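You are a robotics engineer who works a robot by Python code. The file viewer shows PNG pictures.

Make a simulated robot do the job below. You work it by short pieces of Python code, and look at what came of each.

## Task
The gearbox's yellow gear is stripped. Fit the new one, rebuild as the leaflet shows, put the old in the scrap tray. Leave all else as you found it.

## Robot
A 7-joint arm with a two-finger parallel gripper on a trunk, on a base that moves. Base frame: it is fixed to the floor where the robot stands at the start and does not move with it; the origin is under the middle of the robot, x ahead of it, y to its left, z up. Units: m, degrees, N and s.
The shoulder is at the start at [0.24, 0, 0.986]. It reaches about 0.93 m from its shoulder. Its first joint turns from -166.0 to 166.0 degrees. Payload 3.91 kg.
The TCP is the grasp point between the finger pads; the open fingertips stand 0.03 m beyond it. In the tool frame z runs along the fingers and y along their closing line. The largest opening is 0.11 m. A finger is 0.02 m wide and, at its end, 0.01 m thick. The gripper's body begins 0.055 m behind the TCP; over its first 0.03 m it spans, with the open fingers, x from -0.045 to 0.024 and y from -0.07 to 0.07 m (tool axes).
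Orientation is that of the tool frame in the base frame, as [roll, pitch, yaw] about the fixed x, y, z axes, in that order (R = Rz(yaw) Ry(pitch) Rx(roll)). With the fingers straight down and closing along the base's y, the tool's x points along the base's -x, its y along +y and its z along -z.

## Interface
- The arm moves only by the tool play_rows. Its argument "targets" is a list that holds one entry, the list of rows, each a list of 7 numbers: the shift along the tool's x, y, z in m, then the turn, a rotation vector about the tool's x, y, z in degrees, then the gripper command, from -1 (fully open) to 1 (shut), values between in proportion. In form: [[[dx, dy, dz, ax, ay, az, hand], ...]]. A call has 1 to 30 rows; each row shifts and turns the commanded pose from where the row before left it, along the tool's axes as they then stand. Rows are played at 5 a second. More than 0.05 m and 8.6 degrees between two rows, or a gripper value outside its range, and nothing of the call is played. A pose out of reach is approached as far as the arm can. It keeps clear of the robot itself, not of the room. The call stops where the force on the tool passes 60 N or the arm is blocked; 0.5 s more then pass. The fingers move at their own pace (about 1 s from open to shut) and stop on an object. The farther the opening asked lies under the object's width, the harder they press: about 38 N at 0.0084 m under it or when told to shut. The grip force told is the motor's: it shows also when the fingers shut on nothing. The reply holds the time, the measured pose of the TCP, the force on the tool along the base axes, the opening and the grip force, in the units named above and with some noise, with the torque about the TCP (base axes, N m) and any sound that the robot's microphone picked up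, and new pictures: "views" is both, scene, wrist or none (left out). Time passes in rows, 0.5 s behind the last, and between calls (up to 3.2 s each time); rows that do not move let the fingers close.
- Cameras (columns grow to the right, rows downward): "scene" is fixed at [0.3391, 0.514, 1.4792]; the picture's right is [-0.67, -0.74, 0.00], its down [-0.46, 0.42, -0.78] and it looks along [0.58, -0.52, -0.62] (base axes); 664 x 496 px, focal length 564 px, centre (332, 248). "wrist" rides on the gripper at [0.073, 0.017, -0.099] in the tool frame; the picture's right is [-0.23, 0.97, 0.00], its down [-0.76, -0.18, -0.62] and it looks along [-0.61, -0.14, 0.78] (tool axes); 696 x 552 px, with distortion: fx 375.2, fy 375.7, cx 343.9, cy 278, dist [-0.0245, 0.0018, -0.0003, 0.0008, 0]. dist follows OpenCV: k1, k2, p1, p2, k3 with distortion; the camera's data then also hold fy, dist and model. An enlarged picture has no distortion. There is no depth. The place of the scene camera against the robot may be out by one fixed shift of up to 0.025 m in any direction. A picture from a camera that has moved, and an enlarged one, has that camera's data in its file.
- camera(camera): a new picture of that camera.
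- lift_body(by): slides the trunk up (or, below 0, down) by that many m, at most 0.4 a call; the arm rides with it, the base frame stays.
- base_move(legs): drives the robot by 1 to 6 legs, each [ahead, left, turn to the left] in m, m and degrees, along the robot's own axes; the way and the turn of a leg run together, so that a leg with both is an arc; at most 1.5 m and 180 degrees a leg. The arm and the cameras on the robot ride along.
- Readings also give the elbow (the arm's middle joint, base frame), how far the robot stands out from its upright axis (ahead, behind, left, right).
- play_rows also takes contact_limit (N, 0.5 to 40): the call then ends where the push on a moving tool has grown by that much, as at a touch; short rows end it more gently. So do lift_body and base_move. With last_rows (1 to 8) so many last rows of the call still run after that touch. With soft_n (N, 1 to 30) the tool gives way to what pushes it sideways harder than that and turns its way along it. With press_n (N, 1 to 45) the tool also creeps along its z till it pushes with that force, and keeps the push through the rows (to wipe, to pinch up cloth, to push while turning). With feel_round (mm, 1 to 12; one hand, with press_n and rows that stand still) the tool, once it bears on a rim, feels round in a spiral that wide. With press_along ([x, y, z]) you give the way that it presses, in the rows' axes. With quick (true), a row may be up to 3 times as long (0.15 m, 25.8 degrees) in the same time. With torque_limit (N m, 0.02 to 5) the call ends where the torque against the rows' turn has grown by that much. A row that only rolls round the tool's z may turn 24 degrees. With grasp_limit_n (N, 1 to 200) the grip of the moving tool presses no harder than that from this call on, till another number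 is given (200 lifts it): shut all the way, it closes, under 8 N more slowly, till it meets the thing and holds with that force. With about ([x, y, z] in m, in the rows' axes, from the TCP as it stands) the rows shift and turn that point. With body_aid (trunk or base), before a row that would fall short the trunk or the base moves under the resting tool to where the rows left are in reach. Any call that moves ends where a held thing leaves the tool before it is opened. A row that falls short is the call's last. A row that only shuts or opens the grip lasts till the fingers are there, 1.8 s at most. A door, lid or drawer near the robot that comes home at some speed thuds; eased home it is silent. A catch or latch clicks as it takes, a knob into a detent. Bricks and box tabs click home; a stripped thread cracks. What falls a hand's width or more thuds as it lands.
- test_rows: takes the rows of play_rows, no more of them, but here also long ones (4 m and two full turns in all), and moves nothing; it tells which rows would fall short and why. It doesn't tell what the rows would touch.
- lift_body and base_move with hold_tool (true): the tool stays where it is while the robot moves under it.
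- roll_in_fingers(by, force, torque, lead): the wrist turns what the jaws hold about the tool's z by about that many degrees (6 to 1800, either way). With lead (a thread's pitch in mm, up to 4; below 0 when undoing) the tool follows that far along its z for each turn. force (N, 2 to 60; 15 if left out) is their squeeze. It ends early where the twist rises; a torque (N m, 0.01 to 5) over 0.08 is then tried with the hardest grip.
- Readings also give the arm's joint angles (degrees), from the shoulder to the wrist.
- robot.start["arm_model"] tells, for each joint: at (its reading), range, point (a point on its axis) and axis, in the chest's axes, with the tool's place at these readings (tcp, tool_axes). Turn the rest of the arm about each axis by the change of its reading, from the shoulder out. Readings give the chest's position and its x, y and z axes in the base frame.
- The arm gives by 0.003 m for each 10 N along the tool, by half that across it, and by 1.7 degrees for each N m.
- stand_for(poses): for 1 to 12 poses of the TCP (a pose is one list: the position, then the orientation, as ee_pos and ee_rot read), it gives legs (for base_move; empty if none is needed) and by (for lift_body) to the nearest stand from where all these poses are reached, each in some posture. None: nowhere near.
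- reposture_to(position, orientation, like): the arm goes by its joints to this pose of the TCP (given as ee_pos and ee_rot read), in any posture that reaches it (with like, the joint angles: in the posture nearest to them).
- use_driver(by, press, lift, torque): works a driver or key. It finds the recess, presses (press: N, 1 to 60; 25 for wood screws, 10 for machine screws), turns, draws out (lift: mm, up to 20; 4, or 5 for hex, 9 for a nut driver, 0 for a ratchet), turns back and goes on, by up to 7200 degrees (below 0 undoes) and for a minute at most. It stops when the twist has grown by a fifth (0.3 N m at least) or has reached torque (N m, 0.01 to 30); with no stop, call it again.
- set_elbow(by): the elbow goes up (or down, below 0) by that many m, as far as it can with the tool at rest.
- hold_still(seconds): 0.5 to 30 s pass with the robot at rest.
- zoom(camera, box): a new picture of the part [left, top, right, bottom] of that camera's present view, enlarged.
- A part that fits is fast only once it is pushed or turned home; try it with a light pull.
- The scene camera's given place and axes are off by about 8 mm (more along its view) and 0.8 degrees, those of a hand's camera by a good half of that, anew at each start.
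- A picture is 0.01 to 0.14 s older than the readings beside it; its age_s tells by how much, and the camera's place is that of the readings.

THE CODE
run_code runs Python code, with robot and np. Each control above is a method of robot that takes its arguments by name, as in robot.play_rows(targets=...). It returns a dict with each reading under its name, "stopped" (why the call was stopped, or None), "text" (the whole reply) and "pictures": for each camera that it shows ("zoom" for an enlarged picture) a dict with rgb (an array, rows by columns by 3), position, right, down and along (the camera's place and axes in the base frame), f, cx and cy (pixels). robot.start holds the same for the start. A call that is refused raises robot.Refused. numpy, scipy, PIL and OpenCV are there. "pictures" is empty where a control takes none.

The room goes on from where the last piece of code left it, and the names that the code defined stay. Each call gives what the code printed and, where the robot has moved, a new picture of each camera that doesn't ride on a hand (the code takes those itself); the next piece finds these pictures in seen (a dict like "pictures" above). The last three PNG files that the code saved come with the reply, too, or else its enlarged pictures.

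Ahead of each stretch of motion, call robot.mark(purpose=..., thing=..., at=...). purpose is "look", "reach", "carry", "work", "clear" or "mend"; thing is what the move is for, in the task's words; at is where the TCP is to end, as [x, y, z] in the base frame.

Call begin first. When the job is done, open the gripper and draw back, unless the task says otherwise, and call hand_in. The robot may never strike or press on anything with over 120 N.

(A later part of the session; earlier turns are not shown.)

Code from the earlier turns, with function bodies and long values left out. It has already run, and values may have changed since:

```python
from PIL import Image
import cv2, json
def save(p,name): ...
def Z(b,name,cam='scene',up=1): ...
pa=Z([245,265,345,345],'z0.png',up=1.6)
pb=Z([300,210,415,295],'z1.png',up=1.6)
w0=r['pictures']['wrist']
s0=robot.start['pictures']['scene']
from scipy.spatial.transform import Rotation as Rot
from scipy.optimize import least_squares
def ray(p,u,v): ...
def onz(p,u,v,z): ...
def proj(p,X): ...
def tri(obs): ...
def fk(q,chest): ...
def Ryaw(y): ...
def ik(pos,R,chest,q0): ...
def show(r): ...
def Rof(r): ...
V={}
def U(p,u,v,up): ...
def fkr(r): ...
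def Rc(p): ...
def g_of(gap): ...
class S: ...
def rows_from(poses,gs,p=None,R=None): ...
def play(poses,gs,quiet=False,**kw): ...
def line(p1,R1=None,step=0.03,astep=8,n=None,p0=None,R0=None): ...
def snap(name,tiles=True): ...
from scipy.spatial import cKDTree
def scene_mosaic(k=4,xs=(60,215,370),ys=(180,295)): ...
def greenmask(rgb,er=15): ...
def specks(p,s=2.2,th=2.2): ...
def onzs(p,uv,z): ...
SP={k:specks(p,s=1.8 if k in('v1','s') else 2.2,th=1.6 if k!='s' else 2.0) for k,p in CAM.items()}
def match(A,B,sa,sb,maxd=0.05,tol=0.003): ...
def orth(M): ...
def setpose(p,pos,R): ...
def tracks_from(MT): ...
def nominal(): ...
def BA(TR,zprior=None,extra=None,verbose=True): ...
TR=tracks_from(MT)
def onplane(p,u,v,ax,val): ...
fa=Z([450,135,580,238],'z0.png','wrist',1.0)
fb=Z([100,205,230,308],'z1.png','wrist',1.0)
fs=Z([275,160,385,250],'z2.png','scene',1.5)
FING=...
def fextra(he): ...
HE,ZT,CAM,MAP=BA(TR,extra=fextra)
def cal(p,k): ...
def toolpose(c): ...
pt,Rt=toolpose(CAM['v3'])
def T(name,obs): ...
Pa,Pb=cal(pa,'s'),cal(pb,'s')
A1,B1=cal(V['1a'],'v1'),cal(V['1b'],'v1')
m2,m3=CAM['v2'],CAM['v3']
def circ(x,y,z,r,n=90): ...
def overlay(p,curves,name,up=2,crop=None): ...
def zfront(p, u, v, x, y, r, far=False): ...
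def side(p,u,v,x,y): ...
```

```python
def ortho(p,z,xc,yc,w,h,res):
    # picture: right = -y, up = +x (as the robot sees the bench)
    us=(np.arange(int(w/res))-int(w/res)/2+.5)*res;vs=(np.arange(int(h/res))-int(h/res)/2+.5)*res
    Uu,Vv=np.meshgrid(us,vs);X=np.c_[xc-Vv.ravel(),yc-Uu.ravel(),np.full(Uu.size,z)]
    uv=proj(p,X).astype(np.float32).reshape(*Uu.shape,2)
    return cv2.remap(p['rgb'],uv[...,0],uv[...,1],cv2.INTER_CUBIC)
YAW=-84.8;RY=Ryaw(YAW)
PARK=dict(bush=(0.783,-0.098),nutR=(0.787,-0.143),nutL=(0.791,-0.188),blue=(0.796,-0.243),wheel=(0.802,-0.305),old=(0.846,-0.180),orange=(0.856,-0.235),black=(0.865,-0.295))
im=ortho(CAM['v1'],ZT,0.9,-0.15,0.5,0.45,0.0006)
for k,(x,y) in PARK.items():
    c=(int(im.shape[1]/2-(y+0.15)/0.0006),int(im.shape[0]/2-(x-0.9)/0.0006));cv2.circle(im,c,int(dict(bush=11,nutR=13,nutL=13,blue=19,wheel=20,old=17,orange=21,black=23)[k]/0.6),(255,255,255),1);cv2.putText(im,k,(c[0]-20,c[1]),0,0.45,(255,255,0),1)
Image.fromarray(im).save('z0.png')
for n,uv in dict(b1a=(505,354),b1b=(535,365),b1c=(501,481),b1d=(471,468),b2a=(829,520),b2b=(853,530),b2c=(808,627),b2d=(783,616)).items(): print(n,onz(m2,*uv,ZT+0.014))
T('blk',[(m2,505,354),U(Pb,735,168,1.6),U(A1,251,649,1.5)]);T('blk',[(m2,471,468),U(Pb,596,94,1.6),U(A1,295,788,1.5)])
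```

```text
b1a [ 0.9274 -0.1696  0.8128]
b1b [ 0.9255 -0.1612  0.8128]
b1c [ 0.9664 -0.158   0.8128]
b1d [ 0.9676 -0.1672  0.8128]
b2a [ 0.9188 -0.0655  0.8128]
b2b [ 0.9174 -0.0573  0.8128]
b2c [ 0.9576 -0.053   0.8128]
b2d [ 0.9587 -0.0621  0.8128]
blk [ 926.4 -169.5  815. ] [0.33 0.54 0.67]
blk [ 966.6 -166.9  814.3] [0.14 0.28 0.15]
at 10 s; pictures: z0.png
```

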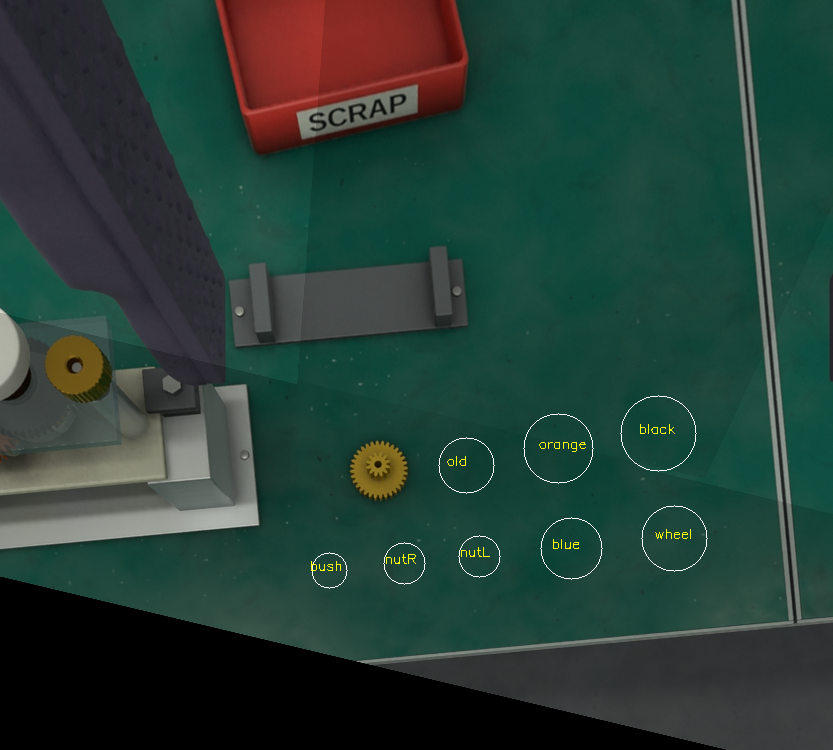

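```python
PARK['wheel']=(0.94,-0.25)
def buildmap():
    pts=[];sg=[]
    for t,P in zip(TR,MAP): pts.append(P);sg.append(np.sign(SP[t[0][0]][t[0][1],2]))
    for k in CAM:
        X=onzs(CAM[k],SP[k],ZT)
        for x,s in zip(X,SP[k][:,2]):
            if abs(s)>2.5 and np.min(np.linalg.norm(np.array(pts)-x,axis=1))>0.002: pts.append(x);sg.append(np.sign(s))
    return np.array(pts),np.array(sg)
MP,MS=buildmap();print(len(MP))
def locate(name,quiet=False):
    d=snap(name);r=d['r'];R=Rof(r)
    c=setpose(d['mos'],np.array(r['ee_pos'])+R@HE[0],R@HE[1])
    h=c['position'][2]-ZT
    sp=specks(c,s=float(np.clip(2.2*0.3/h,2,4.5)),th=1.5);d['sp']=sp
    tb=cKDTree(MP[:,:2])
    for tol in (0.003,0.001,0.0005):
        dist,j=tb.query(onzs(c,sp,ZT)[:,:2]);i=np.nonzero((dist<tol)&(sp[:,2]*MS[j]>0))[0]
        c0=c
        mk=lambda x:setpose(c0,c0['position']+x[:3]*1e-3,Rot.from_rotvec(x[3:]*1e-3).as_matrix()@Rc(c0))
        s=least_squares(lambda x:np.r_[(proj(mk(x),MP[j[i]])-sp[i,:2]).ravel(),x*0.05],np.zeros(6),loss='soft_l1',f_scale=0.5);c=mk(s.x)
    d['cam']=c;d['m']=(i,j[i]);pt,Rt=toolpose(c);d['tool']=(pt,Rt);S.cam=c;S.pt,S.Rt=pt,Rt
    if not quiet: print('loc',name,'n',len(i),'rms',np.sqrt((s.fun**2).mean()).round(2),'tool',(pt*1000).round(2),'-cmd',((pt-S.p)*1000).round(2),'-read',((pt-r['ee_pos'])*1000).round(2),'rot-RY',Rot.from_matrix(Rt@RY.T).as_rotvec(degrees=True).round(2),'rot-read',Rot.from_matrix(Rt@R.T).as_rotvec(degrees=True).round(2))
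    return d
def wz(X,w=130):
    # calibrated wrist zoom about the point X (m)
    full=setpose(w0,S.cam['position'],Rc(S.cam));u,v=proj(full,np.array(X))[0]
    h=w*552/696;u=np.clip(u,w/2,696-w/2);v=np.clip(v,h/2,552-h/2)
    p=robot.zoom(camera='wrist',box=[int(u-w/2),int(v-h/2),int(u+w/2),int(v+h/2)])['pictures']['zoom']
    return setpose(p,S.cam['position'],Rc(S.cam))
def sz(X,w=110):
    u,v=proj(cal(s0,'s'),np.array(X))[0];h=w*496/664
    return cal(robot.zoom(camera='scene',box=[int(u-w/2),int(v-h/2),int(u+w/2),int(v+h/2)])['pictures']['zoom'],'s')
def go(p,gap=None,R=None,step=0.03,settle=1,**kw):
    ps=line(p,RY if R is None else R,step=step);ps+=ps[-1:]*settle
    g=S.g if gap is None else g_of(gap)
    return play(ps,[g]*len(ps),**kw)
K=np.array([848.2,32.8])/1000
robot.mark(purpose='reach',thing='wheel',at=[*K,0.948])
r=go([*K,0.964],gap=0.056,step=0.012)
d=locate('w_hover')
p=wz([*K,0.929],180);overlay(p,[circ(848.2,32.8,929,20),circ(848.2,32.8,921.8,20)],'z0.png',1.5)
```

```text
219
{'stopped': None, 'ee_pos': [0.848, 0.0319, 0.9627], 'ee_rot': [-179.9, 0.1, -85.2], 'force': [0.7, 0.7, -0.4], 'ft_torque': [0.02, -0.05, -0.04], 'finger_gap': 0.0556, 'grip_force': 0.1}
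   >> joints allow a turn about the tool's z of: [200.0, -140.0]
   cmd [0.8482 0.0328 0.964 ] err mm [-0.2 -0.9 -1.3] fk err [ 0.3  0.4 -0. ] q [59.9, 91.8, -81.6, 129.4, 96.7, -95.2, -24.8]
loc w_hover n 53 rms 0.16 tool [848.15  31.42 964.58] -cmd [-0.05 -1.38  0.58] -read [ 0.15 -0.48  1.88] rot-RY [ 0.06 -0.16 -0.36] rot-read [-0.04 -0.07  0.04]
at 12 s; pictures: scene, z0.png
```

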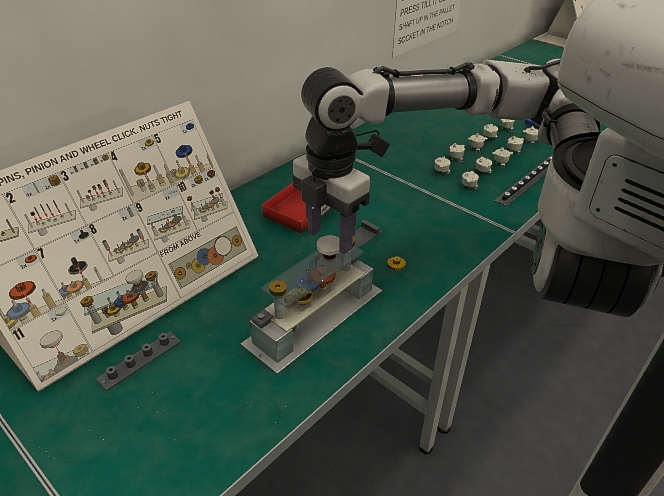

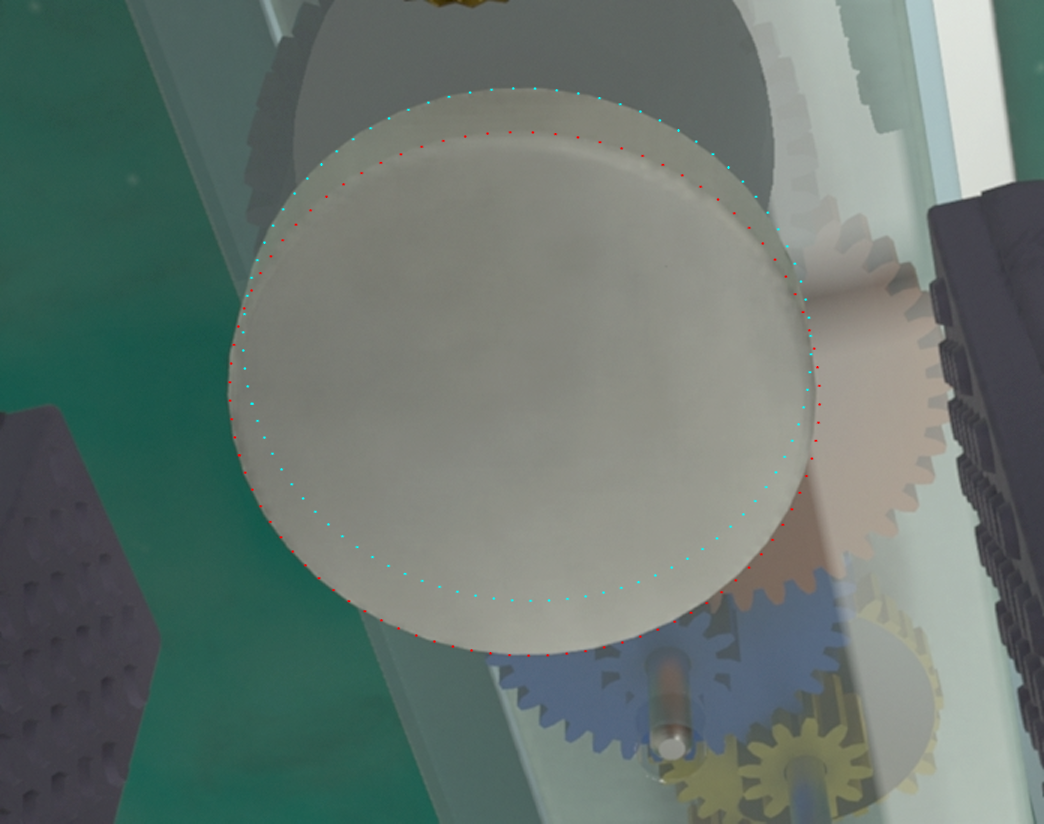

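```python
def sync():
    # from here on, count moves from the pose that the wrist camera found
    S.p,S.R=S.pt.copy(),S.Rt.copy()
def grip(gap=None,n=2,**kw):
    g=1.0 if gap is None else g_of(gap)
    return play([(S.p.copy(),S.R)]*n,[g]*n,**kw)
sync()
ps=line([*K,0.948],RY,step=0.008);ps+=ps[-1:]
r=play(ps+ps[-1:]*3,[S.g]*len(ps)+[1]*3)
d=locate('w_grip')
p=wz([*K,0.925],200);overlay(p,[circ(848.2,32.8,929,20),circ(848.2,32.8,921.8,20)]+[np.array([S.pt+S.Rt@[sx*.01,sy*r['finger_gap']/2,.03]]) for sx in(1,-1) for sy in (1,-1)],'z0.png',1.3)
overlay(sz([*K,0.92]),[],'z1.png',1.3)
```

```text
{'stopped': None, 'ee_pos': [0.8467, 0.0345, 0.9476], 'ee_rot': [179.8, -0.2, -84.7], 'force': [0.2, 0.2, 0.2], 'ft_torque': [0.02, -0.04, 0.0], 'finger_gap': 0.0379, 'grip_force': 37.9}
   >> mean force: [0.06, -0.13, -0.02]
   >> joints allow a turn about the tool's z of: [200.0, -140.0]
   cmd [0.8482 0.0328 0.948 ] err mm [-1.5  1.7 -0.4] fk err [-0.   0.5  0.9] q [59.6, 91.5, -84.0, 129.5, 95.1, -94.0, -25.1]
loc w_grip n 51 rms 0.15 tool [848.41  32.83 947.88] -cmd [ 0.21  0.03 -0.12] -read [ 1.71 -1.67  0.28] rot-RY [-0.26  0.22  0.13] rot-read [-0.05  0.04  0.03]
at 14 s; pictures: scene, z0.png, z1.png
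```

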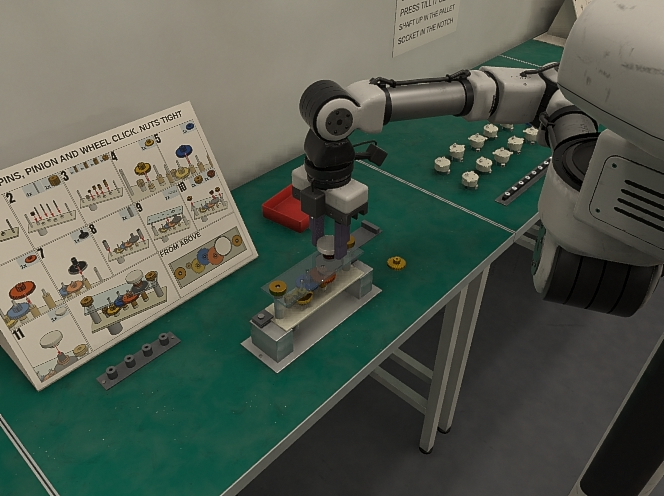

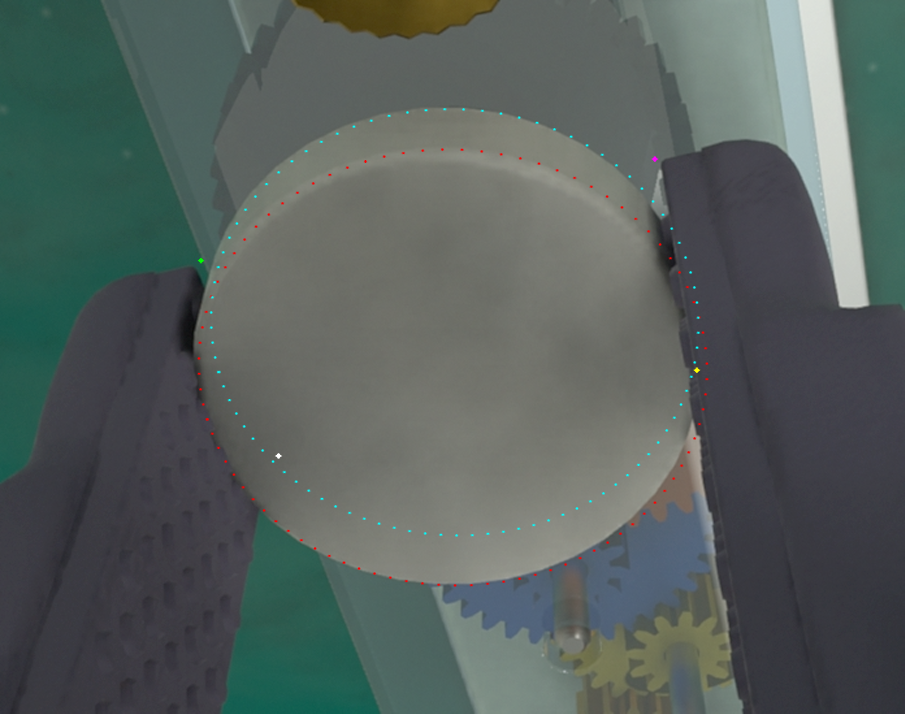

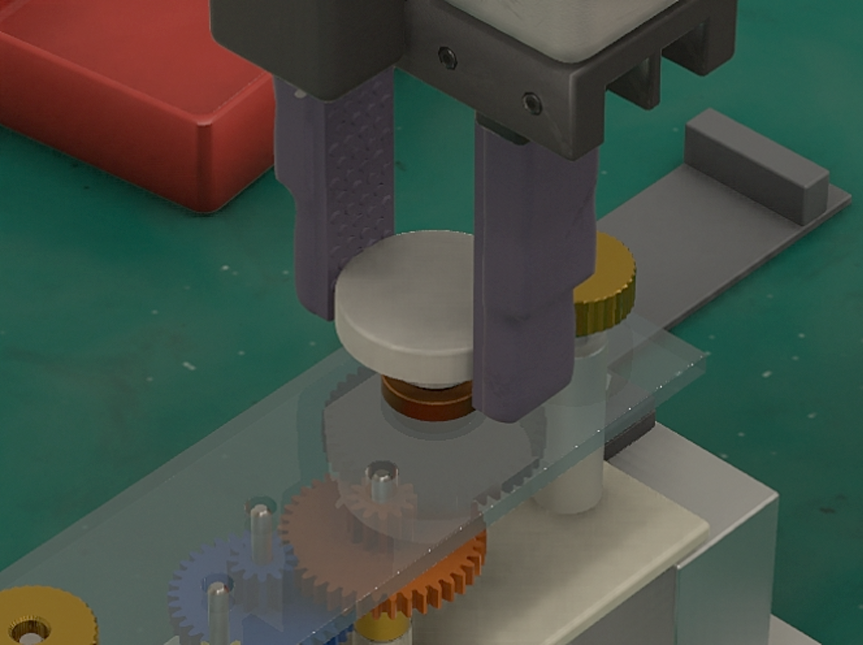

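```python
GR={'wheel':S.pt.copy()}
sync()
robot.mark(purpose='work',thing='wheel',at=[*K,0.975])
r=go([*S.p[:2],0.975],step=0.003,settle=2,contact_limit=40)
d=locate('w_up')
p=sz([*K,0.925]);overlay(p,[],'z1.png',1.6);pw_up=p
```

```text
{'stopped': None, 'ee_pos': [0.8485, 0.0324, 0.9737], 'ee_rot': [-179.9, 0.2, -84.5], 'force': [0.2, -0.7, 0.3], 'ft_torque': [0.01, 0.0, 0.02], 'finger_gap': 0.0379, 'grip_force': 38.1}
   >> mean force: [0.27, -0.43, -0.11]
   >> joints allow a turn about the tool's z of: [200.0, -140.0]
   >> heard: pop
   cmd [0.8484 0.0328 0.975 ] err mm [ 0.0874 -0.4324 -1.3   ] fk err [0.1 0.2 0.4] q [59.7, 92.8, -80.1, 129.0, 98.4, -95.7, -25.3]
loc w_up n 57 rms 0.22 tool [848.74  32.13 974.55] -cmd [ 0.32 -0.7  -0.45] -read [ 0.24 -0.27  0.85] rot-RY [ 0.11 -0.14  0.15] rot-read [-0.1  -0.06 -0.15]
at 17 s; pictures: scene, z1.png
```

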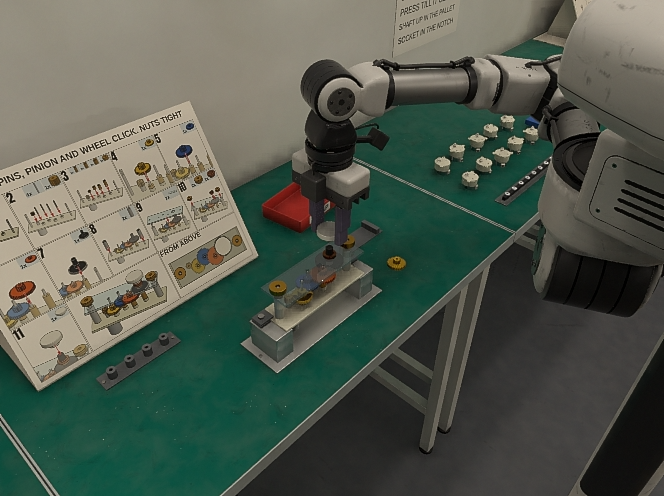

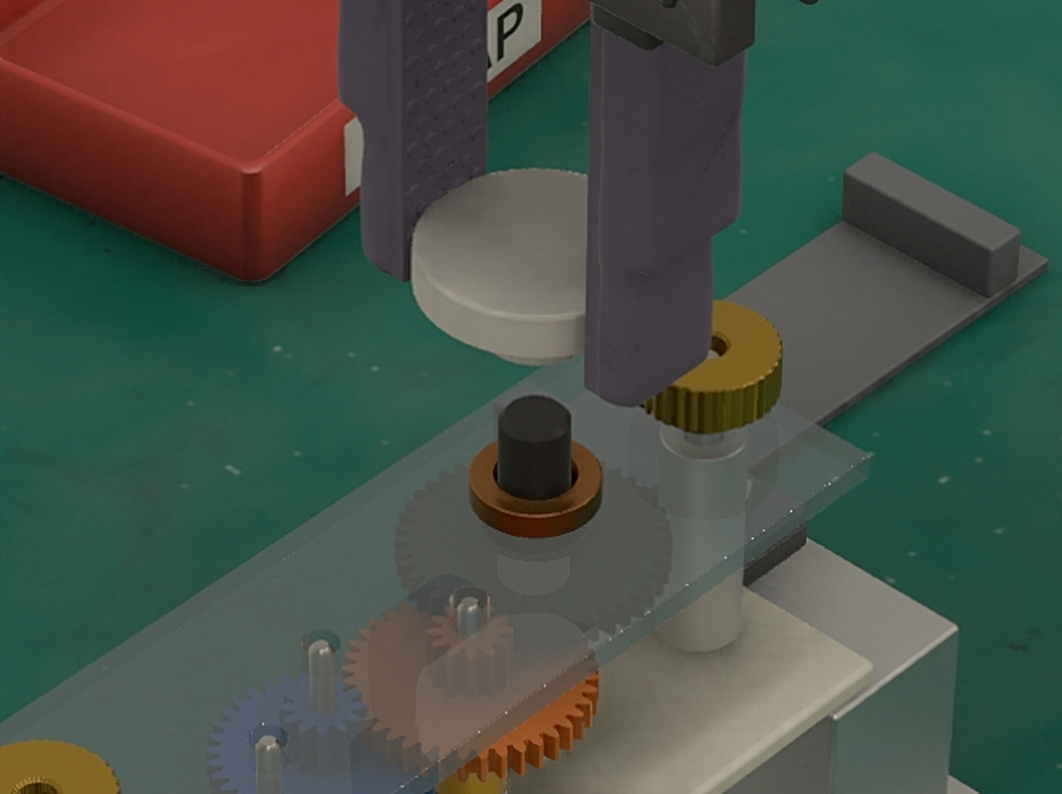

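```python
print('shaft top',zfront(*U(pw_up,534,414,1.6),848.2,32.8,0),'r',side(*U(pw_up,497,430,1.6),848.2,32.8),side(*U(pw_up,572,430,1.6),848.2,32.8))
print('hub bottom',[zfront(*U(pw_up,538,364,1.6),848.6,32.2,rr)-26.7 for rr in (9,10)],'disc bottom',zfront(*U(pw_up,535,358,1.6),848.6,32.2,20)-26.7)
def path(wps,step=0.035,rad=0.04,R1=None,ease=True):
    # rounded polyline from the present pose, eased at both ends
    pts=[S.p.copy()]+[np.array(w,float) for w in wps];dense=[pts[0]]
    for a,b,c in zip(pts,pts[1:],pts[2:]):
        la,lc=np.linalg.norm(b-a),np.linalg.norm(c-b);ra,rc=min(rad,la*0.5),min(rad,lc*0.5)
        A=b+(a-b)/la*ra;C=b+(c-b)/lc*rc
        dense+=[(1-t)**2*A+2*t*(1-t)*b+t*t*C for t in np.linspace(0,1,12)]
    dense=np.array(dense+[pts[-1]]);s=np.r_[0,np.cumsum(np.linalg.norm(np.diff(dense,axis=0),axis=1))]
    n=max(2,int(np.ceil(s[-1]/step))+(2 if ease else 0));w=np.ones(n)
    if ease and n>=4: w[0]=0.4;w[1]=0.8;w[-1]=0.3;w[-2]=0.7
    ts=np.cumsum(w)/w.sum();R1=RY if R1 is None else R1;rv=Rot.from_matrix(S.R.T@R1).as_rotvec()
    return [(np.array([np.interp(t*s[-1],s,dense[:,k]) for k in range(3)]),S.R@Rot.from_rotvec(rv*t).as_matrix()) for t in ts]
def travel(wps,gap=None,gap_from=0.3,settle=1,**kw):
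    pk={k:kw.pop(k) for k in ('step','rad','R1') if k in kw}
    ps=path(wps,**pk);ps+=ps[-1:]*settle
    gs=[S.g if (gap is None or i<gap_from*len(ps)) else g_of(gap) for i in range(len(ps))]
    return play(ps,gs,**kw)
sync()
x,y=PARK['wheel'];zt=0.948-(0.911-ZT)
robot.mark(purpose='carry',thing='wheel',at=[x,y,zt])
r=travel([[0.88,-0.06,0.975],[x,y,0.92],[x,y,zt+0.007]],rad=0.06)
d=locate('w_park0')
overlay(sz([x,y,0.81]),[],'z1.png',1.2)
```

```text
shaft top 921.78 r -6.31 5.9
hub bottom [np.float64(911.9599999999999), np.float64(912.74)] disc bottom 921.8
{'stopped': None, 'ee_pos': [0.9394, -0.2487, 0.8443], 'ee_rot': [-179.9, 0.2, -84.5], 'force': [-0.6, 0.3, -0.2], 'ft_torque': [0.01, -0.02, -0.01], 'finger_gap': 0.0379, 'grip_force': 37.5}
   >> joints allow a turn about the tool's z of: [250.0, -90.0]
   cmd [ 0.94   -0.25    0.8428] err mm [-0.6     1.3     1.5429] fk err [-0.9  2.6  1.5] q [78.2, 82.0, -92.6, 98.2, 81.7, -88.4, -75.0]
loc w_park0 n 7 rms 0.29 tool [ 939.76 -248.05  844.45] -cmd [-0.24  1.95  1.7 ] -read [0.36 0.65 0.15] rot-RY [ 0.08 -0.05  0.13] rot-read [-0.13  0.03 -0.17]
at 20 s; pictures: scene, z1.png
```

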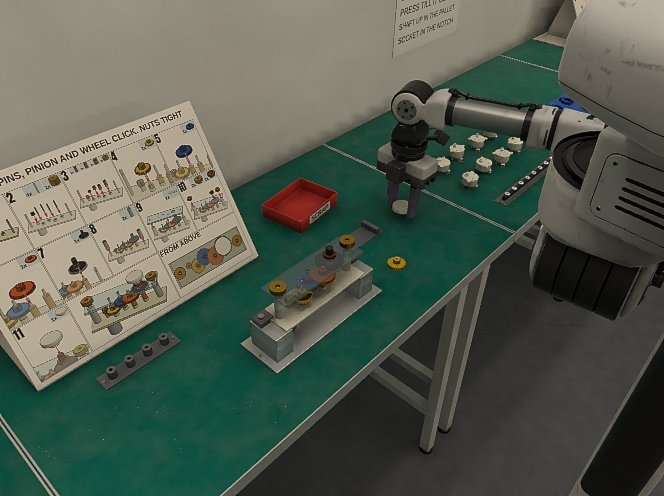

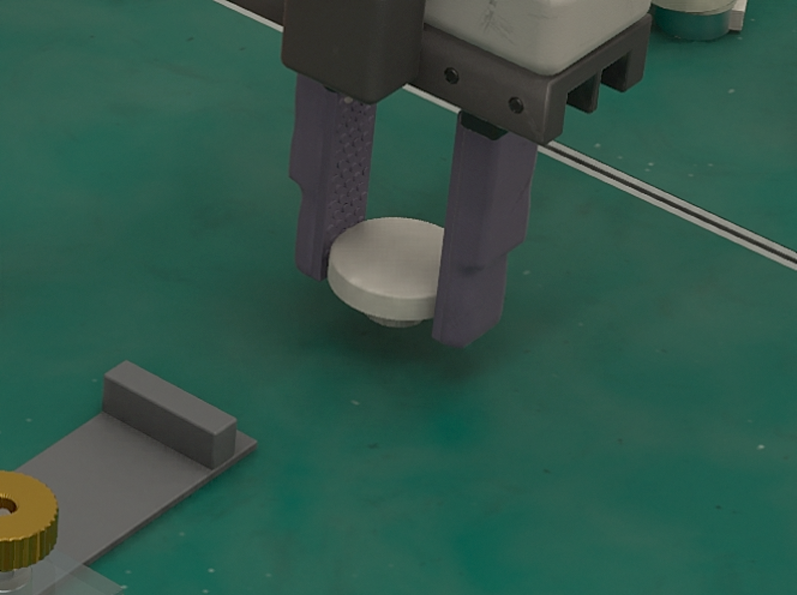

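```python
sync()
def touch(z,step=0.0015,lim=3,**kw):
    ps=line([*S.p[:2],z],S.R,step=step)
    return play(ps,[S.g]*len(ps),contact_limit=lim,**kw)
r=touch(0.832)
d=locate('w_park1');save(d['full'],'w.png')
```

```text
{'stopped': "stopped in row 9: the force on the tool changed by as much as was asked; the commanded pose now lies on the row's line, as far along as the tool got", 'ee_pos': [0.9397, -0.2488, 0.835], 'ee_rot': [-179.9, 0.2, -84.5], 'force': [0.3, -0.4, 0.8], 'ft_torque': [-0.02, 0.04, 0.02], 'finger_gap': 0.0379, 'grip_force': 37.5}
   >> joints allow a turn about the tool's z of: [260.0, -90.0]
   >> stopped in row 9: the force on the tool changed by as much as was asked; the commanded pose now lies on the row's line, as far along as the tool got
   cmd [ 0.9398 -0.2481  0.832 ] err mm [-0.0551 -0.7472  3.    ] fk err [-0.7 -0.6  2.1] q [78.2, 81.2, -93.3, 97.7, 80.9, -87.8, -75.3]
loc w_park1 n 8 rms 0.28 tool [ 940.36 -249.01  835.01] -cmd [ 0.61 -0.96  3.01] -read [ 0.66 -0.21  0.01] rot-RY [ 0.07 -0.04  0.12] rot-read [-0.14  0.04 -0.18]
at 22 s; pictures: scene, w.png
```

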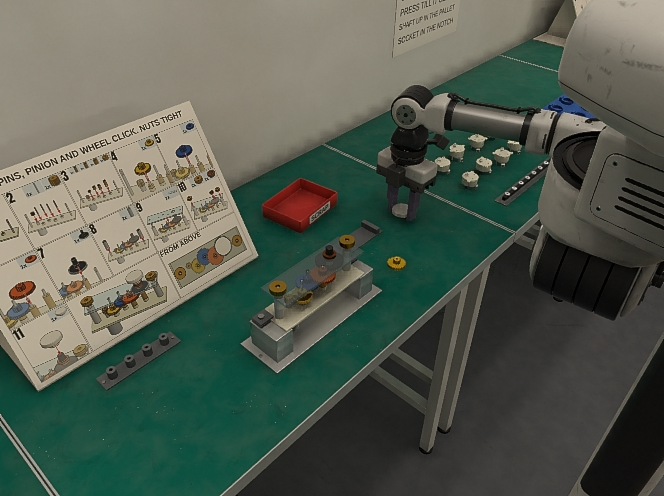

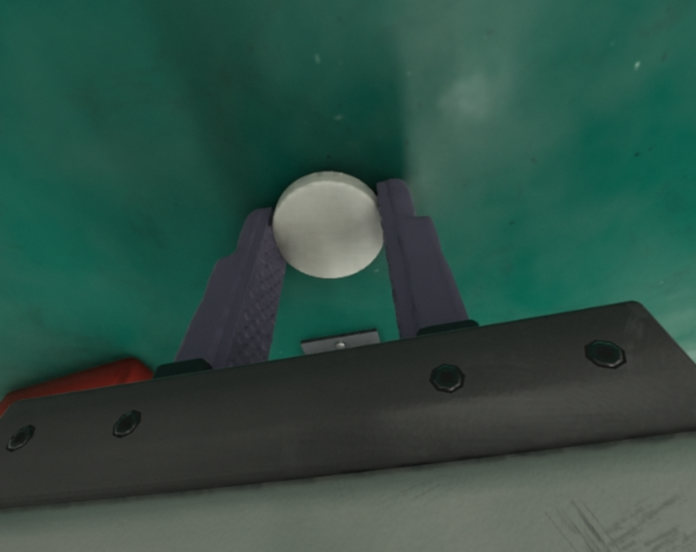

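```python
PK={'wheel':S.pt.copy()}
sync()
def release(gap,n=3): return play([(S.p.copy(),S.R)]*n,[g_of(gap)]*n,quiet=True)
robot.mark(purpose='clear',thing='wheel',at=[*S.p[:2],0.88])
release(0.054,1)
robot.mark(purpose='reach',thing='bush',at=[*K,0.9355])
r=travel([[*S.p[:2],0.92],[0.875,-0.04,0.975],[*K,0.975],[*K,0.946]],gap=0.036,rad=0.04,settle=2)
d=locate('b_hover')
p=wz([*K,0.912],150);overlay(p,[circ(848.2,32.8,909,11),circ(848.2,32.8,905,11),circ(848.2,32.8,921.8,5.3)],'z0.png',1.4)
```

```text
{'stopped': None, 'ee_pos': [0.8466, 0.0332, 0.9443], 'ee_rot': [179.9, -0.3, -84.6], 'force': [0.4, -0.4, 0.2], 'ft_torque': [-0.02, -0.01, -0.02], 'finger_gap': 0.0356, 'grip_force': 0.1}
   >> mean force: [0.07, 0.41, -0.02]
   >> joints allow a turn about the tool's z of: [200.0, -140.0]
   cmd [0.8482 0.0328 0.946 ] err mm [-1.6  0.4 -1.7] fk err [-0.2 -0.4 -2.6] q [59.8, 90.4, -83.9, 129.9, 94.2, -94.8, -25.0]
loc b_hover n 51 rms 0.18 tool [847.22  32.18 945.14] -cmd [-0.98 -0.62 -0.86] -read [ 0.62 -1.02  0.84] rot-RY [-0.32  0.03  0.13] rot-read [-0.02 -0.05 -0.07]
at 26 s; pictures: scene, z0.png
```

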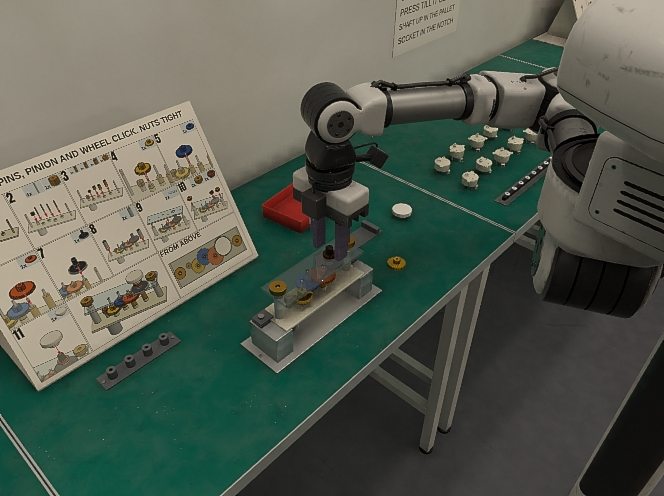

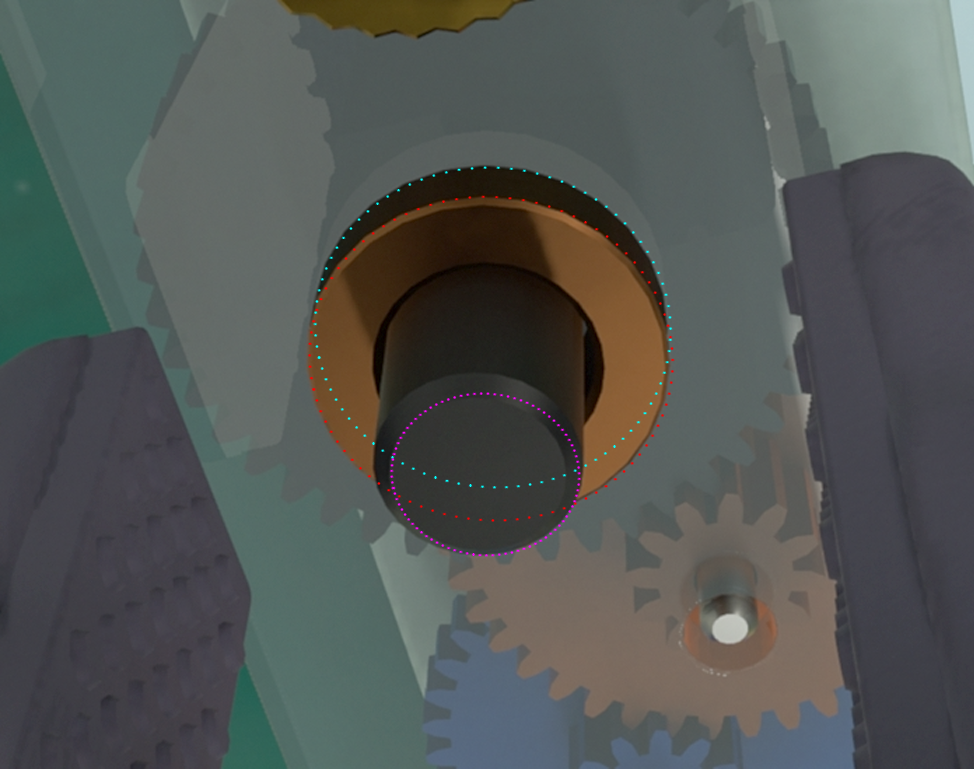

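```python
K=np.array([848.45,32.75])/1000
sync()
ps=line([*K,0.939],RY,n=2);ps+=line([*K,0.9355],RY,n=3,p0=ps[-1][0],R0=RY)
r=play(ps,[S.g]*len(ps),contact_limit=3)
r=grip(n=1,grasp_limit_n=18)
d=locate('b_grip')
p=wz([*K,0.912],150);overlay(p,[circ(*K*1000,909,11),circ(*K*1000,905,11),circ(*K*1000,921.8,5.)],'z0.png',1.2)
overlay(sz([*K,0.91]),[],'z1.png',1.3)
```

```text
{'stopped': None, 'ee_pos': [0.8487, 0.0333, 0.9342], 'ee_rot': [179.9, 0.4, -85.1], 'force': [0.3, 0.6, 3.5], 'ft_torque': [-0.02, 0.01, 0.0], 'finger_gap': 0.0356, 'grip_force': 0.0}
   >> joints allow a turn about the tool's z of: [200.0, -140.0]
   cmd [0.8485 0.0328 0.9355] err mm [ 0.25  0.55 -1.3 ] fk err [1.2 1.1 0.1] q [59.9, 89.4, -84.8, 129.8, 93.0, -94.0, -24.9]
{'stopped': None, 'ee_pos': [0.8483, 0.0333, 0.9341], 'ee_rot': [179.9, 0.2, -85.1], 'force': [-0.1, -0.5, 3.6], 'ft_torque': [-0.03, 0.05, 0.03], 'finger_gap': 0.021, 'grip_force': 19.2}
   >> mean force: [-0.11, -0.15, 2.86]
   >> joints allow a turn about the tool's z of: [200.0, -140.0]
   cmd [0.8485 0.0328 0.9355] err mm [-0.15  0.55 -1.4 ] fk err [ 1.   0.5 -0.3] q [59.9, 89.5, -84.9, 129.8, 93.0, -94.1, -24.7]
loc b_grip n 46 rms 0.19 tool [848.39  32.65 936.12] -cmd [-0.06 -0.1   0.62] -read [ 0.09 -0.65  2.02] rot-RY [ 0.19  0.   -0.36] rot-read [ 0.   -0.12 -0.06]
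at 29 s; pictures: scene, z0.png, z1.png
```

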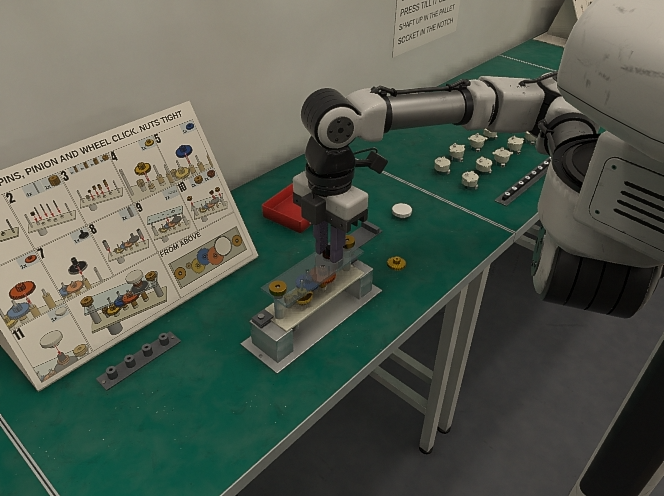

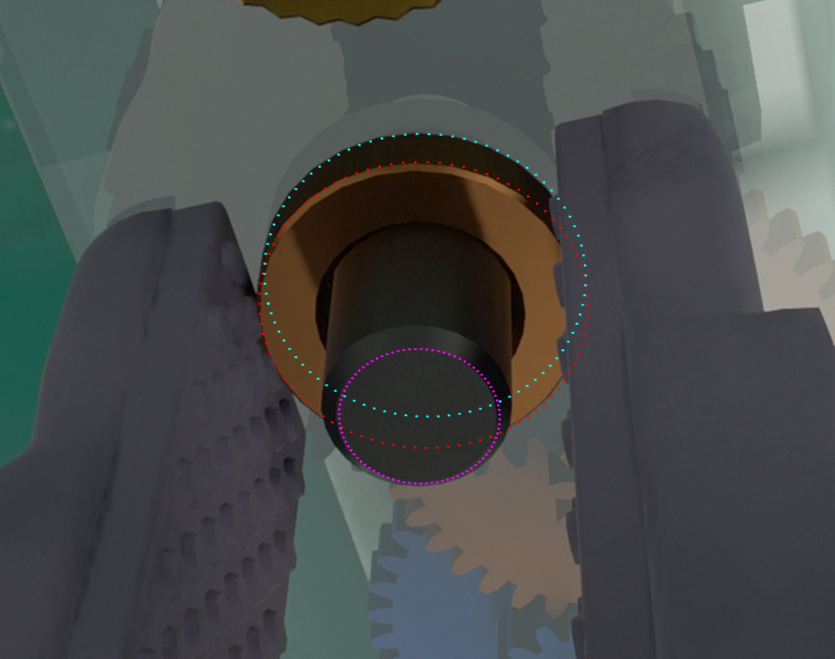

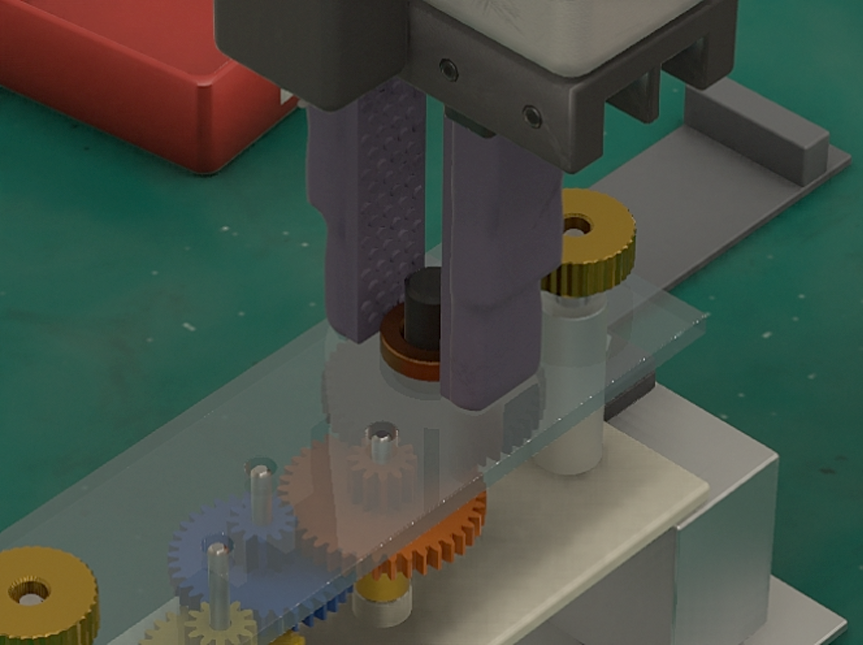

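```python
FT=0.0313;GR['bush']=S.pt.copy()
sync()
robot.mark(purpose='carry',thing='bush',at=[*PARK['bush'],0.835])
r=go([*K,0.970],step=0.005,settle=0,contact_limit=10)
d=locate('b_up')
pb_up=sz([*K,0.925]);overlay(pb_up,[],'z1.png',1.4)
```

```text
{'stopped': None, 'ee_pos': [0.8479, 0.0335, 0.9689], 'ee_rot': [179.9, 0.3, -84.6], 'force': [-0.3, 0.6, 0.5], 'ft_torque': [0.0, 0.0, 0.01], 'finger_gap': 0.021, 'grip_force': 18.0}
   >> joints allow a turn about the tool's z of: [200.0, -140.0]
   cmd [0.8485 0.0328 0.97  ] err mm [-0.55  0.75 -1.1 ] fk err [-1.2  0.9 -1.1] q [59.5, 90.9, -81.2, 129.4, 96.4, -96.0, -25.1]
loc b_up n 61 rms 0.2 tool [848.5   33.25 968.27] -cmd [ 0.05  0.5  -1.73] -read [ 0.6  -0.25 -0.63] rot-RY [ 0.27 -0.01  0.15] rot-read [-0.02 -0.14 -0.05]
at 31 s; pictures: scene, z1.png
```

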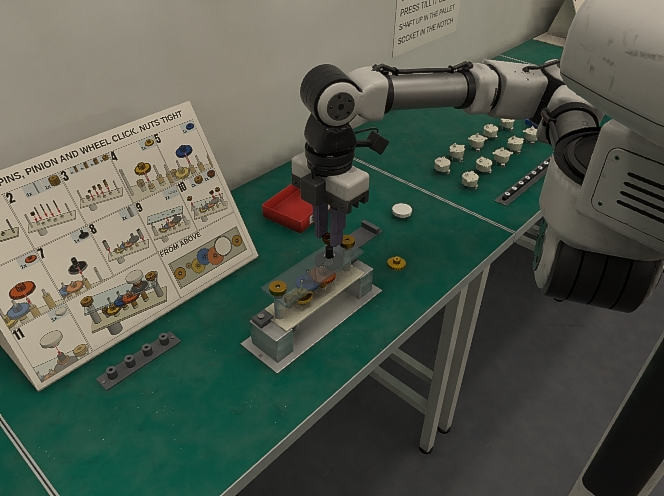

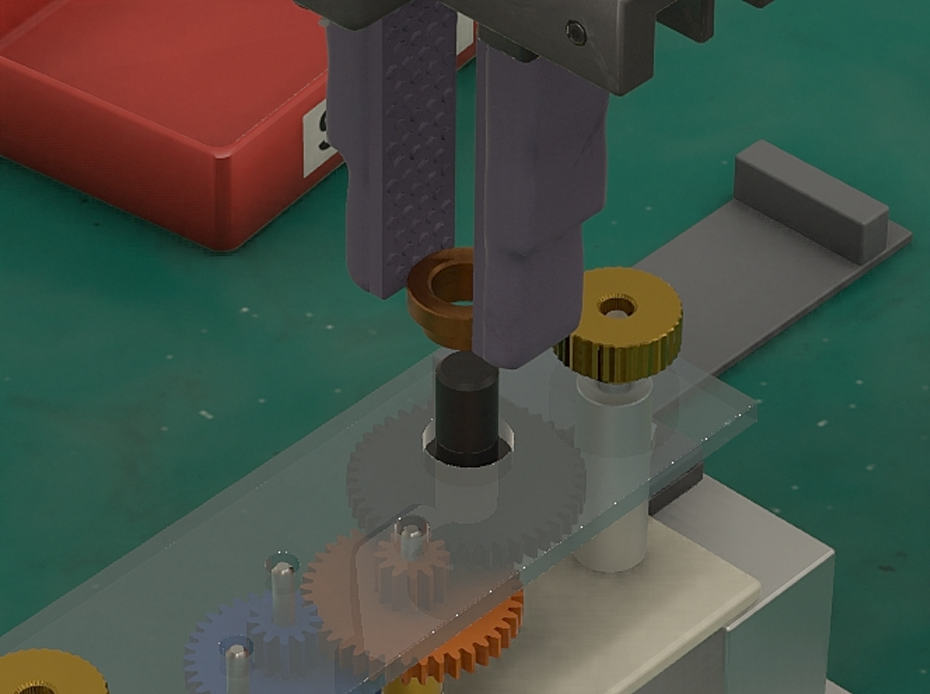

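```python
sync();x,y=PARK['bush']
r=travel([[0.82,-0.03,0.975],[x,y,0.95],[x,y,0.843]],rad=0.05,settle=0)
r=touch(0.831)
d=locate('b_park');save(d['full'],'w.png')
```

```text
{'stopped': None, 'ee_pos': [0.7818, -0.0987, 0.8422], 'ee_rot': [-179.9, -0.2, -84.7], 'force': [0.7, 0.6, -1.3], 'ft_torque': [0.01, 0.0, 0.0], 'finger_gap': 0.021, 'grip_force': 18.8}
   >> joints allow a turn about the tool's z of: [220.0, -130.0]
   cmd [ 0.783 -0.098  0.843] err mm [-1.2 -0.7 -0.8] fk err [-0.7 -0.6  0.2] q [88.6, 80.2, -100.1, 138.0, 75.7, -90.7, -45.1]
{'stopped': "stopped in row 8: the force on the tool changed by as much as was asked; the commanded pose now lies on the row's line, as far along as the tool got", 'ee_pos': [0.7832, -0.0979, 0.8353], 'ee_rot': [-179.9, -0.2, -84.7], 'force': [0.0, -0.5, -0.7], 'ft_torque': [-0.01, -0.02, 0.0], 'finger_gap': 0.021, 'grip_force': 18.1}
   >> joints allow a turn about the tool's z of: [220.0, -130.0]
   >> stopped in row 8: the force on the tool changed by as much as was asked; the commanded pose now lies on the row's line, as far along as the tool got
   cmd [ 0.783 -0.098  0.831] err mm [0.2 0.1 4.3] fk err [ 0.2 -0.8  4.4] q [88.6, 79.7, -101.3, 137.5, 74.5, -90.1, -45.4]
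loc b_park n 30 rms 0.48 tool [783.81 -99.   835.43] -cmd [ 0.81 -1.    4.43] -read [ 0.61 -1.1   0.13] rot-RY [-0.24 -0.12  0.12] rot-read [-0.05 -0.    0.02]
at 35 s; pictures: scene, w.png
```

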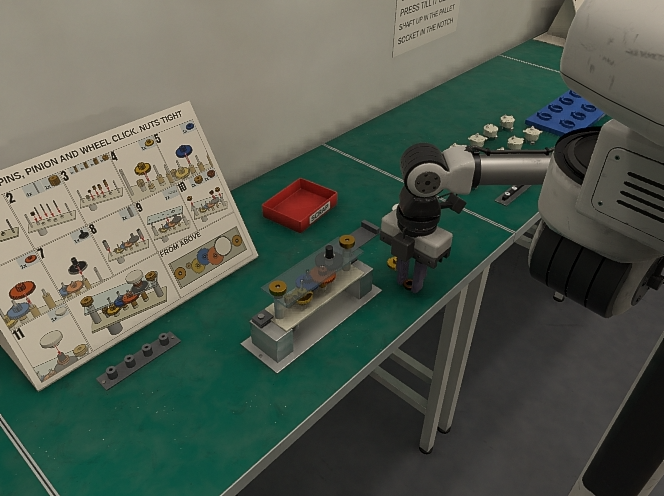

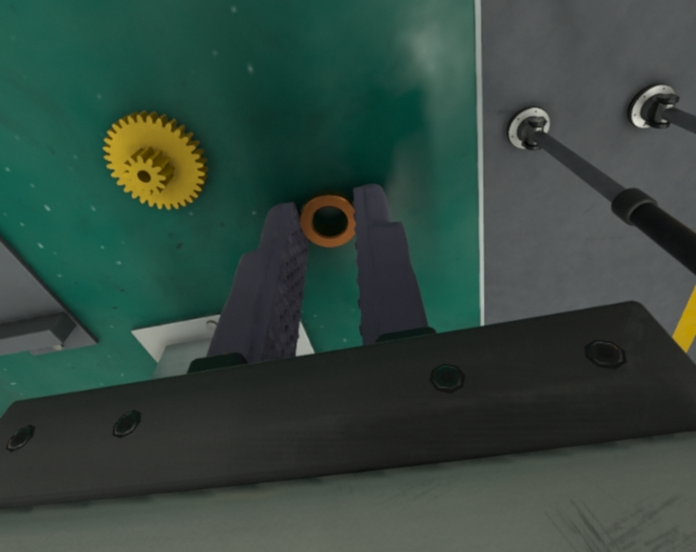

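```python
PK['bush']=S.pt.copy();sync()
NR=np.array([846.9,-4.0])/1000;NL=np.array([833.0,147.2])/1000
robot.mark(purpose='clear',thing='bush',at=[*S.p[:2],0.88])
release(0.038,1)
robot.mark(purpose='reach',thing='right nut',at=[*NR,0.9395])
r=travel([[*S.p[:2],0.95],[0.83,-0.03,0.98],[*NR,0.975],[*NR,0.953]],rad=0.04,settle=2,grasp_limit_n=200)
d=locate('nr_hover')
p=wz([*NR,0.915],150);overlay(p,[circ(*NR*1000,918,12.8),circ(*NR*1000,909,12.8),circ(*NR*1000,915.9,2.1)],'z0.png',1.4)
nr0=sz([*NR,0.91])
```

```text
{'stopped': None, 'ee_pos': [0.8481, -0.0043, 0.9528], 'ee_rot': [-179.9, -0.2, -84.7], 'force': [0.5, -0.2, 0.2], 'ft_torque': [0.01, 0.04, -0.01], 'finger_gap': 0.0382, 'grip_force': 0.1}
   >> mean force: [0.19, 0.44, 0.0]
   >> joints allow a turn about the tool's z of: [200.0, -140.0]
   cmd [ 0.8469 -0.004   0.953 ] err mm [ 1.2 -0.3 -0.2] fk err [-0.5 -0.4 -0.2] q [65.5, 89.2, -83.1, 130.3, 93.6, -96.0, -30.3]
loc nr_hover n 57 rms 0.25 tool [846.68  -3.9  953.32] -cmd [-0.22  0.1   0.32] -read [-1.42  0.4   0.52] rot-RY [-0.34 -0.1   0.11] rot-read [-0.15  0.02  0.01]
at 38 s; pictures: scene, z0.png
```

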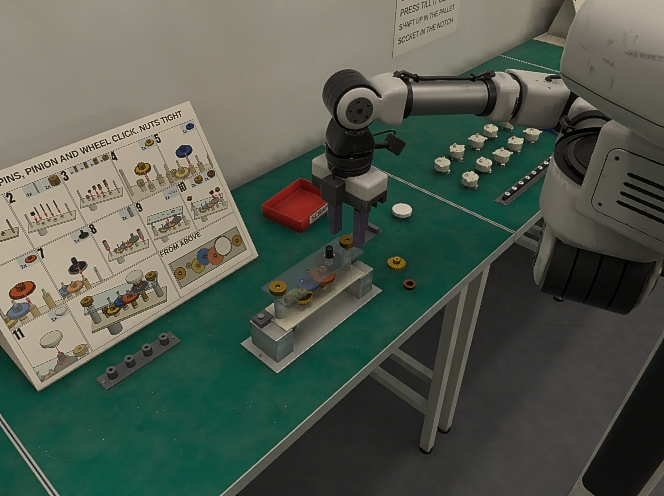

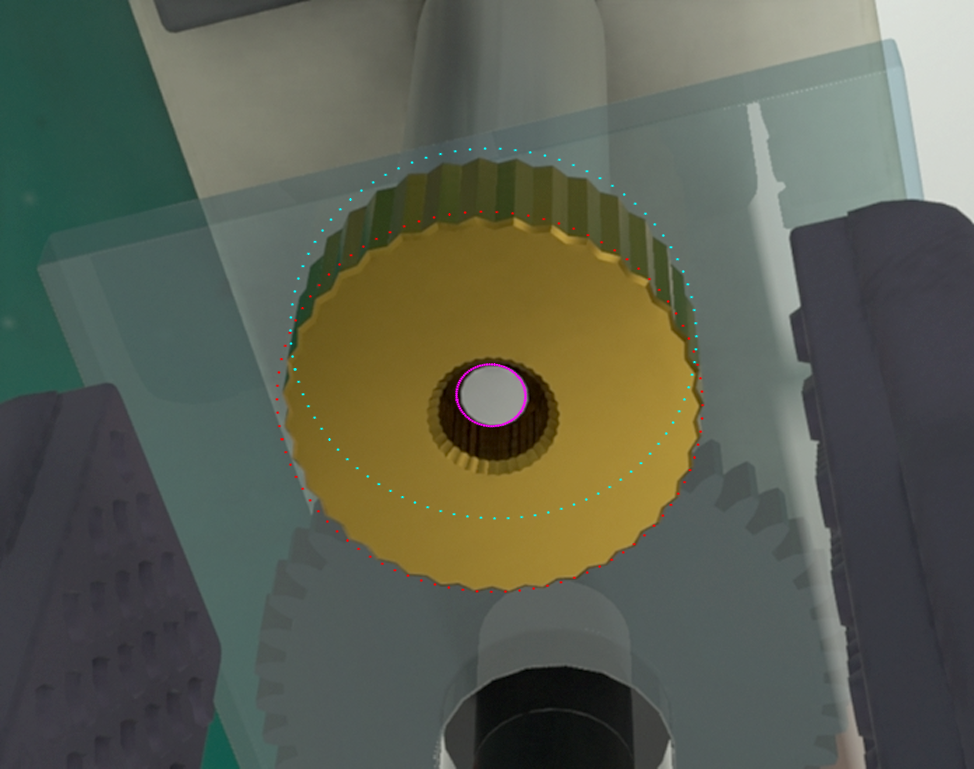

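```python
NR=np.array([846.8,-3.9])/1000
sync()
r=go([*NR,0.940],step=0.007,settle=0)
d=locate('nr_at')
robot.mark(purpose='work',thing='right nut',at=[*NR,0.951])
r=robot.roll_in_fingers(by=-360,force=15,torque=0.8,lead=-1.0);S.last=r;show(r);print(r['time'],r['joint angles'])
d=locate('nr_1')
p=wz([*NR,0.915],150);overlay(p,[circ(*NR*1000,919,12.5),circ(*NR*1000,919,3.9),circ(*NR*1000,915.9,2.0)],'z0.png',1.3)
p=sz([*NR,0.91]);overlay(p,[circ(*NR*1000,919,12.5)],'z1.png',2.5,[170,100,500,380])
```

```text
{'stopped': None, 'ee_pos': [0.8471, -0.0027, 0.9394], 'ee_rot': [179.8, 0.2, -85.1], 'force': [-0.3, -0.6, -0.1], 'ft_torque': [0.0, 0.01, -0.06], 'finger_gap': 0.0382, 'grip_force': 0.1}
   >> joints allow a turn about the tool's z of: [200.0, -140.0]
   cmd [ 0.8468 -0.0039  0.94  ] err mm [ 0.3  1.2 -0.6] fk err [-0.6 -0.4 -0.2] q [65.7, 88.0, -84.8, 130.3, 92.1, -95.3, -30.2]
loc nr_at n 57 rms 0.3 tool [846.96  -4.06 940.04] -cmd [ 0.16 -0.16  0.04] -read [-0.14 -1.36  0.64] rot-RY [ 0.02  0.26 -0.39] rot-read [-0.16  0.04 -0.09]
{'stopped': None, 'ee_pos': [0.8474, -0.0034, 0.9413], 'ee_rot': [179.5, 0.3, -85.2], 'force': [-1.0, 0.1, -1.1], 'ft_torque': [-0.02, 0.02, -0.06], 'finger_gap': 0.038, 'grip_force': 0.1}
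   >> mean force: [-0.7, -0.11, -2.88]
   >> fingers rolled: -360.0
   >> strokes: 4
58.1 [64.1, 76.1, -79.2, 130.2, 86.5, -107.1, -30.5]
loc nr_1 n 57 rms 0.21 tool [846.81  -4.29 942.19] -cmd [ 0.01 -0.39  2.19] -read [-0.59 -0.89  0.89] rot-RY [ 0.18  0.38 -0.39] rot-read [-0.08 -0.14  0.01]
at 58 s; pictures: scene, z0.png, z1.png
```

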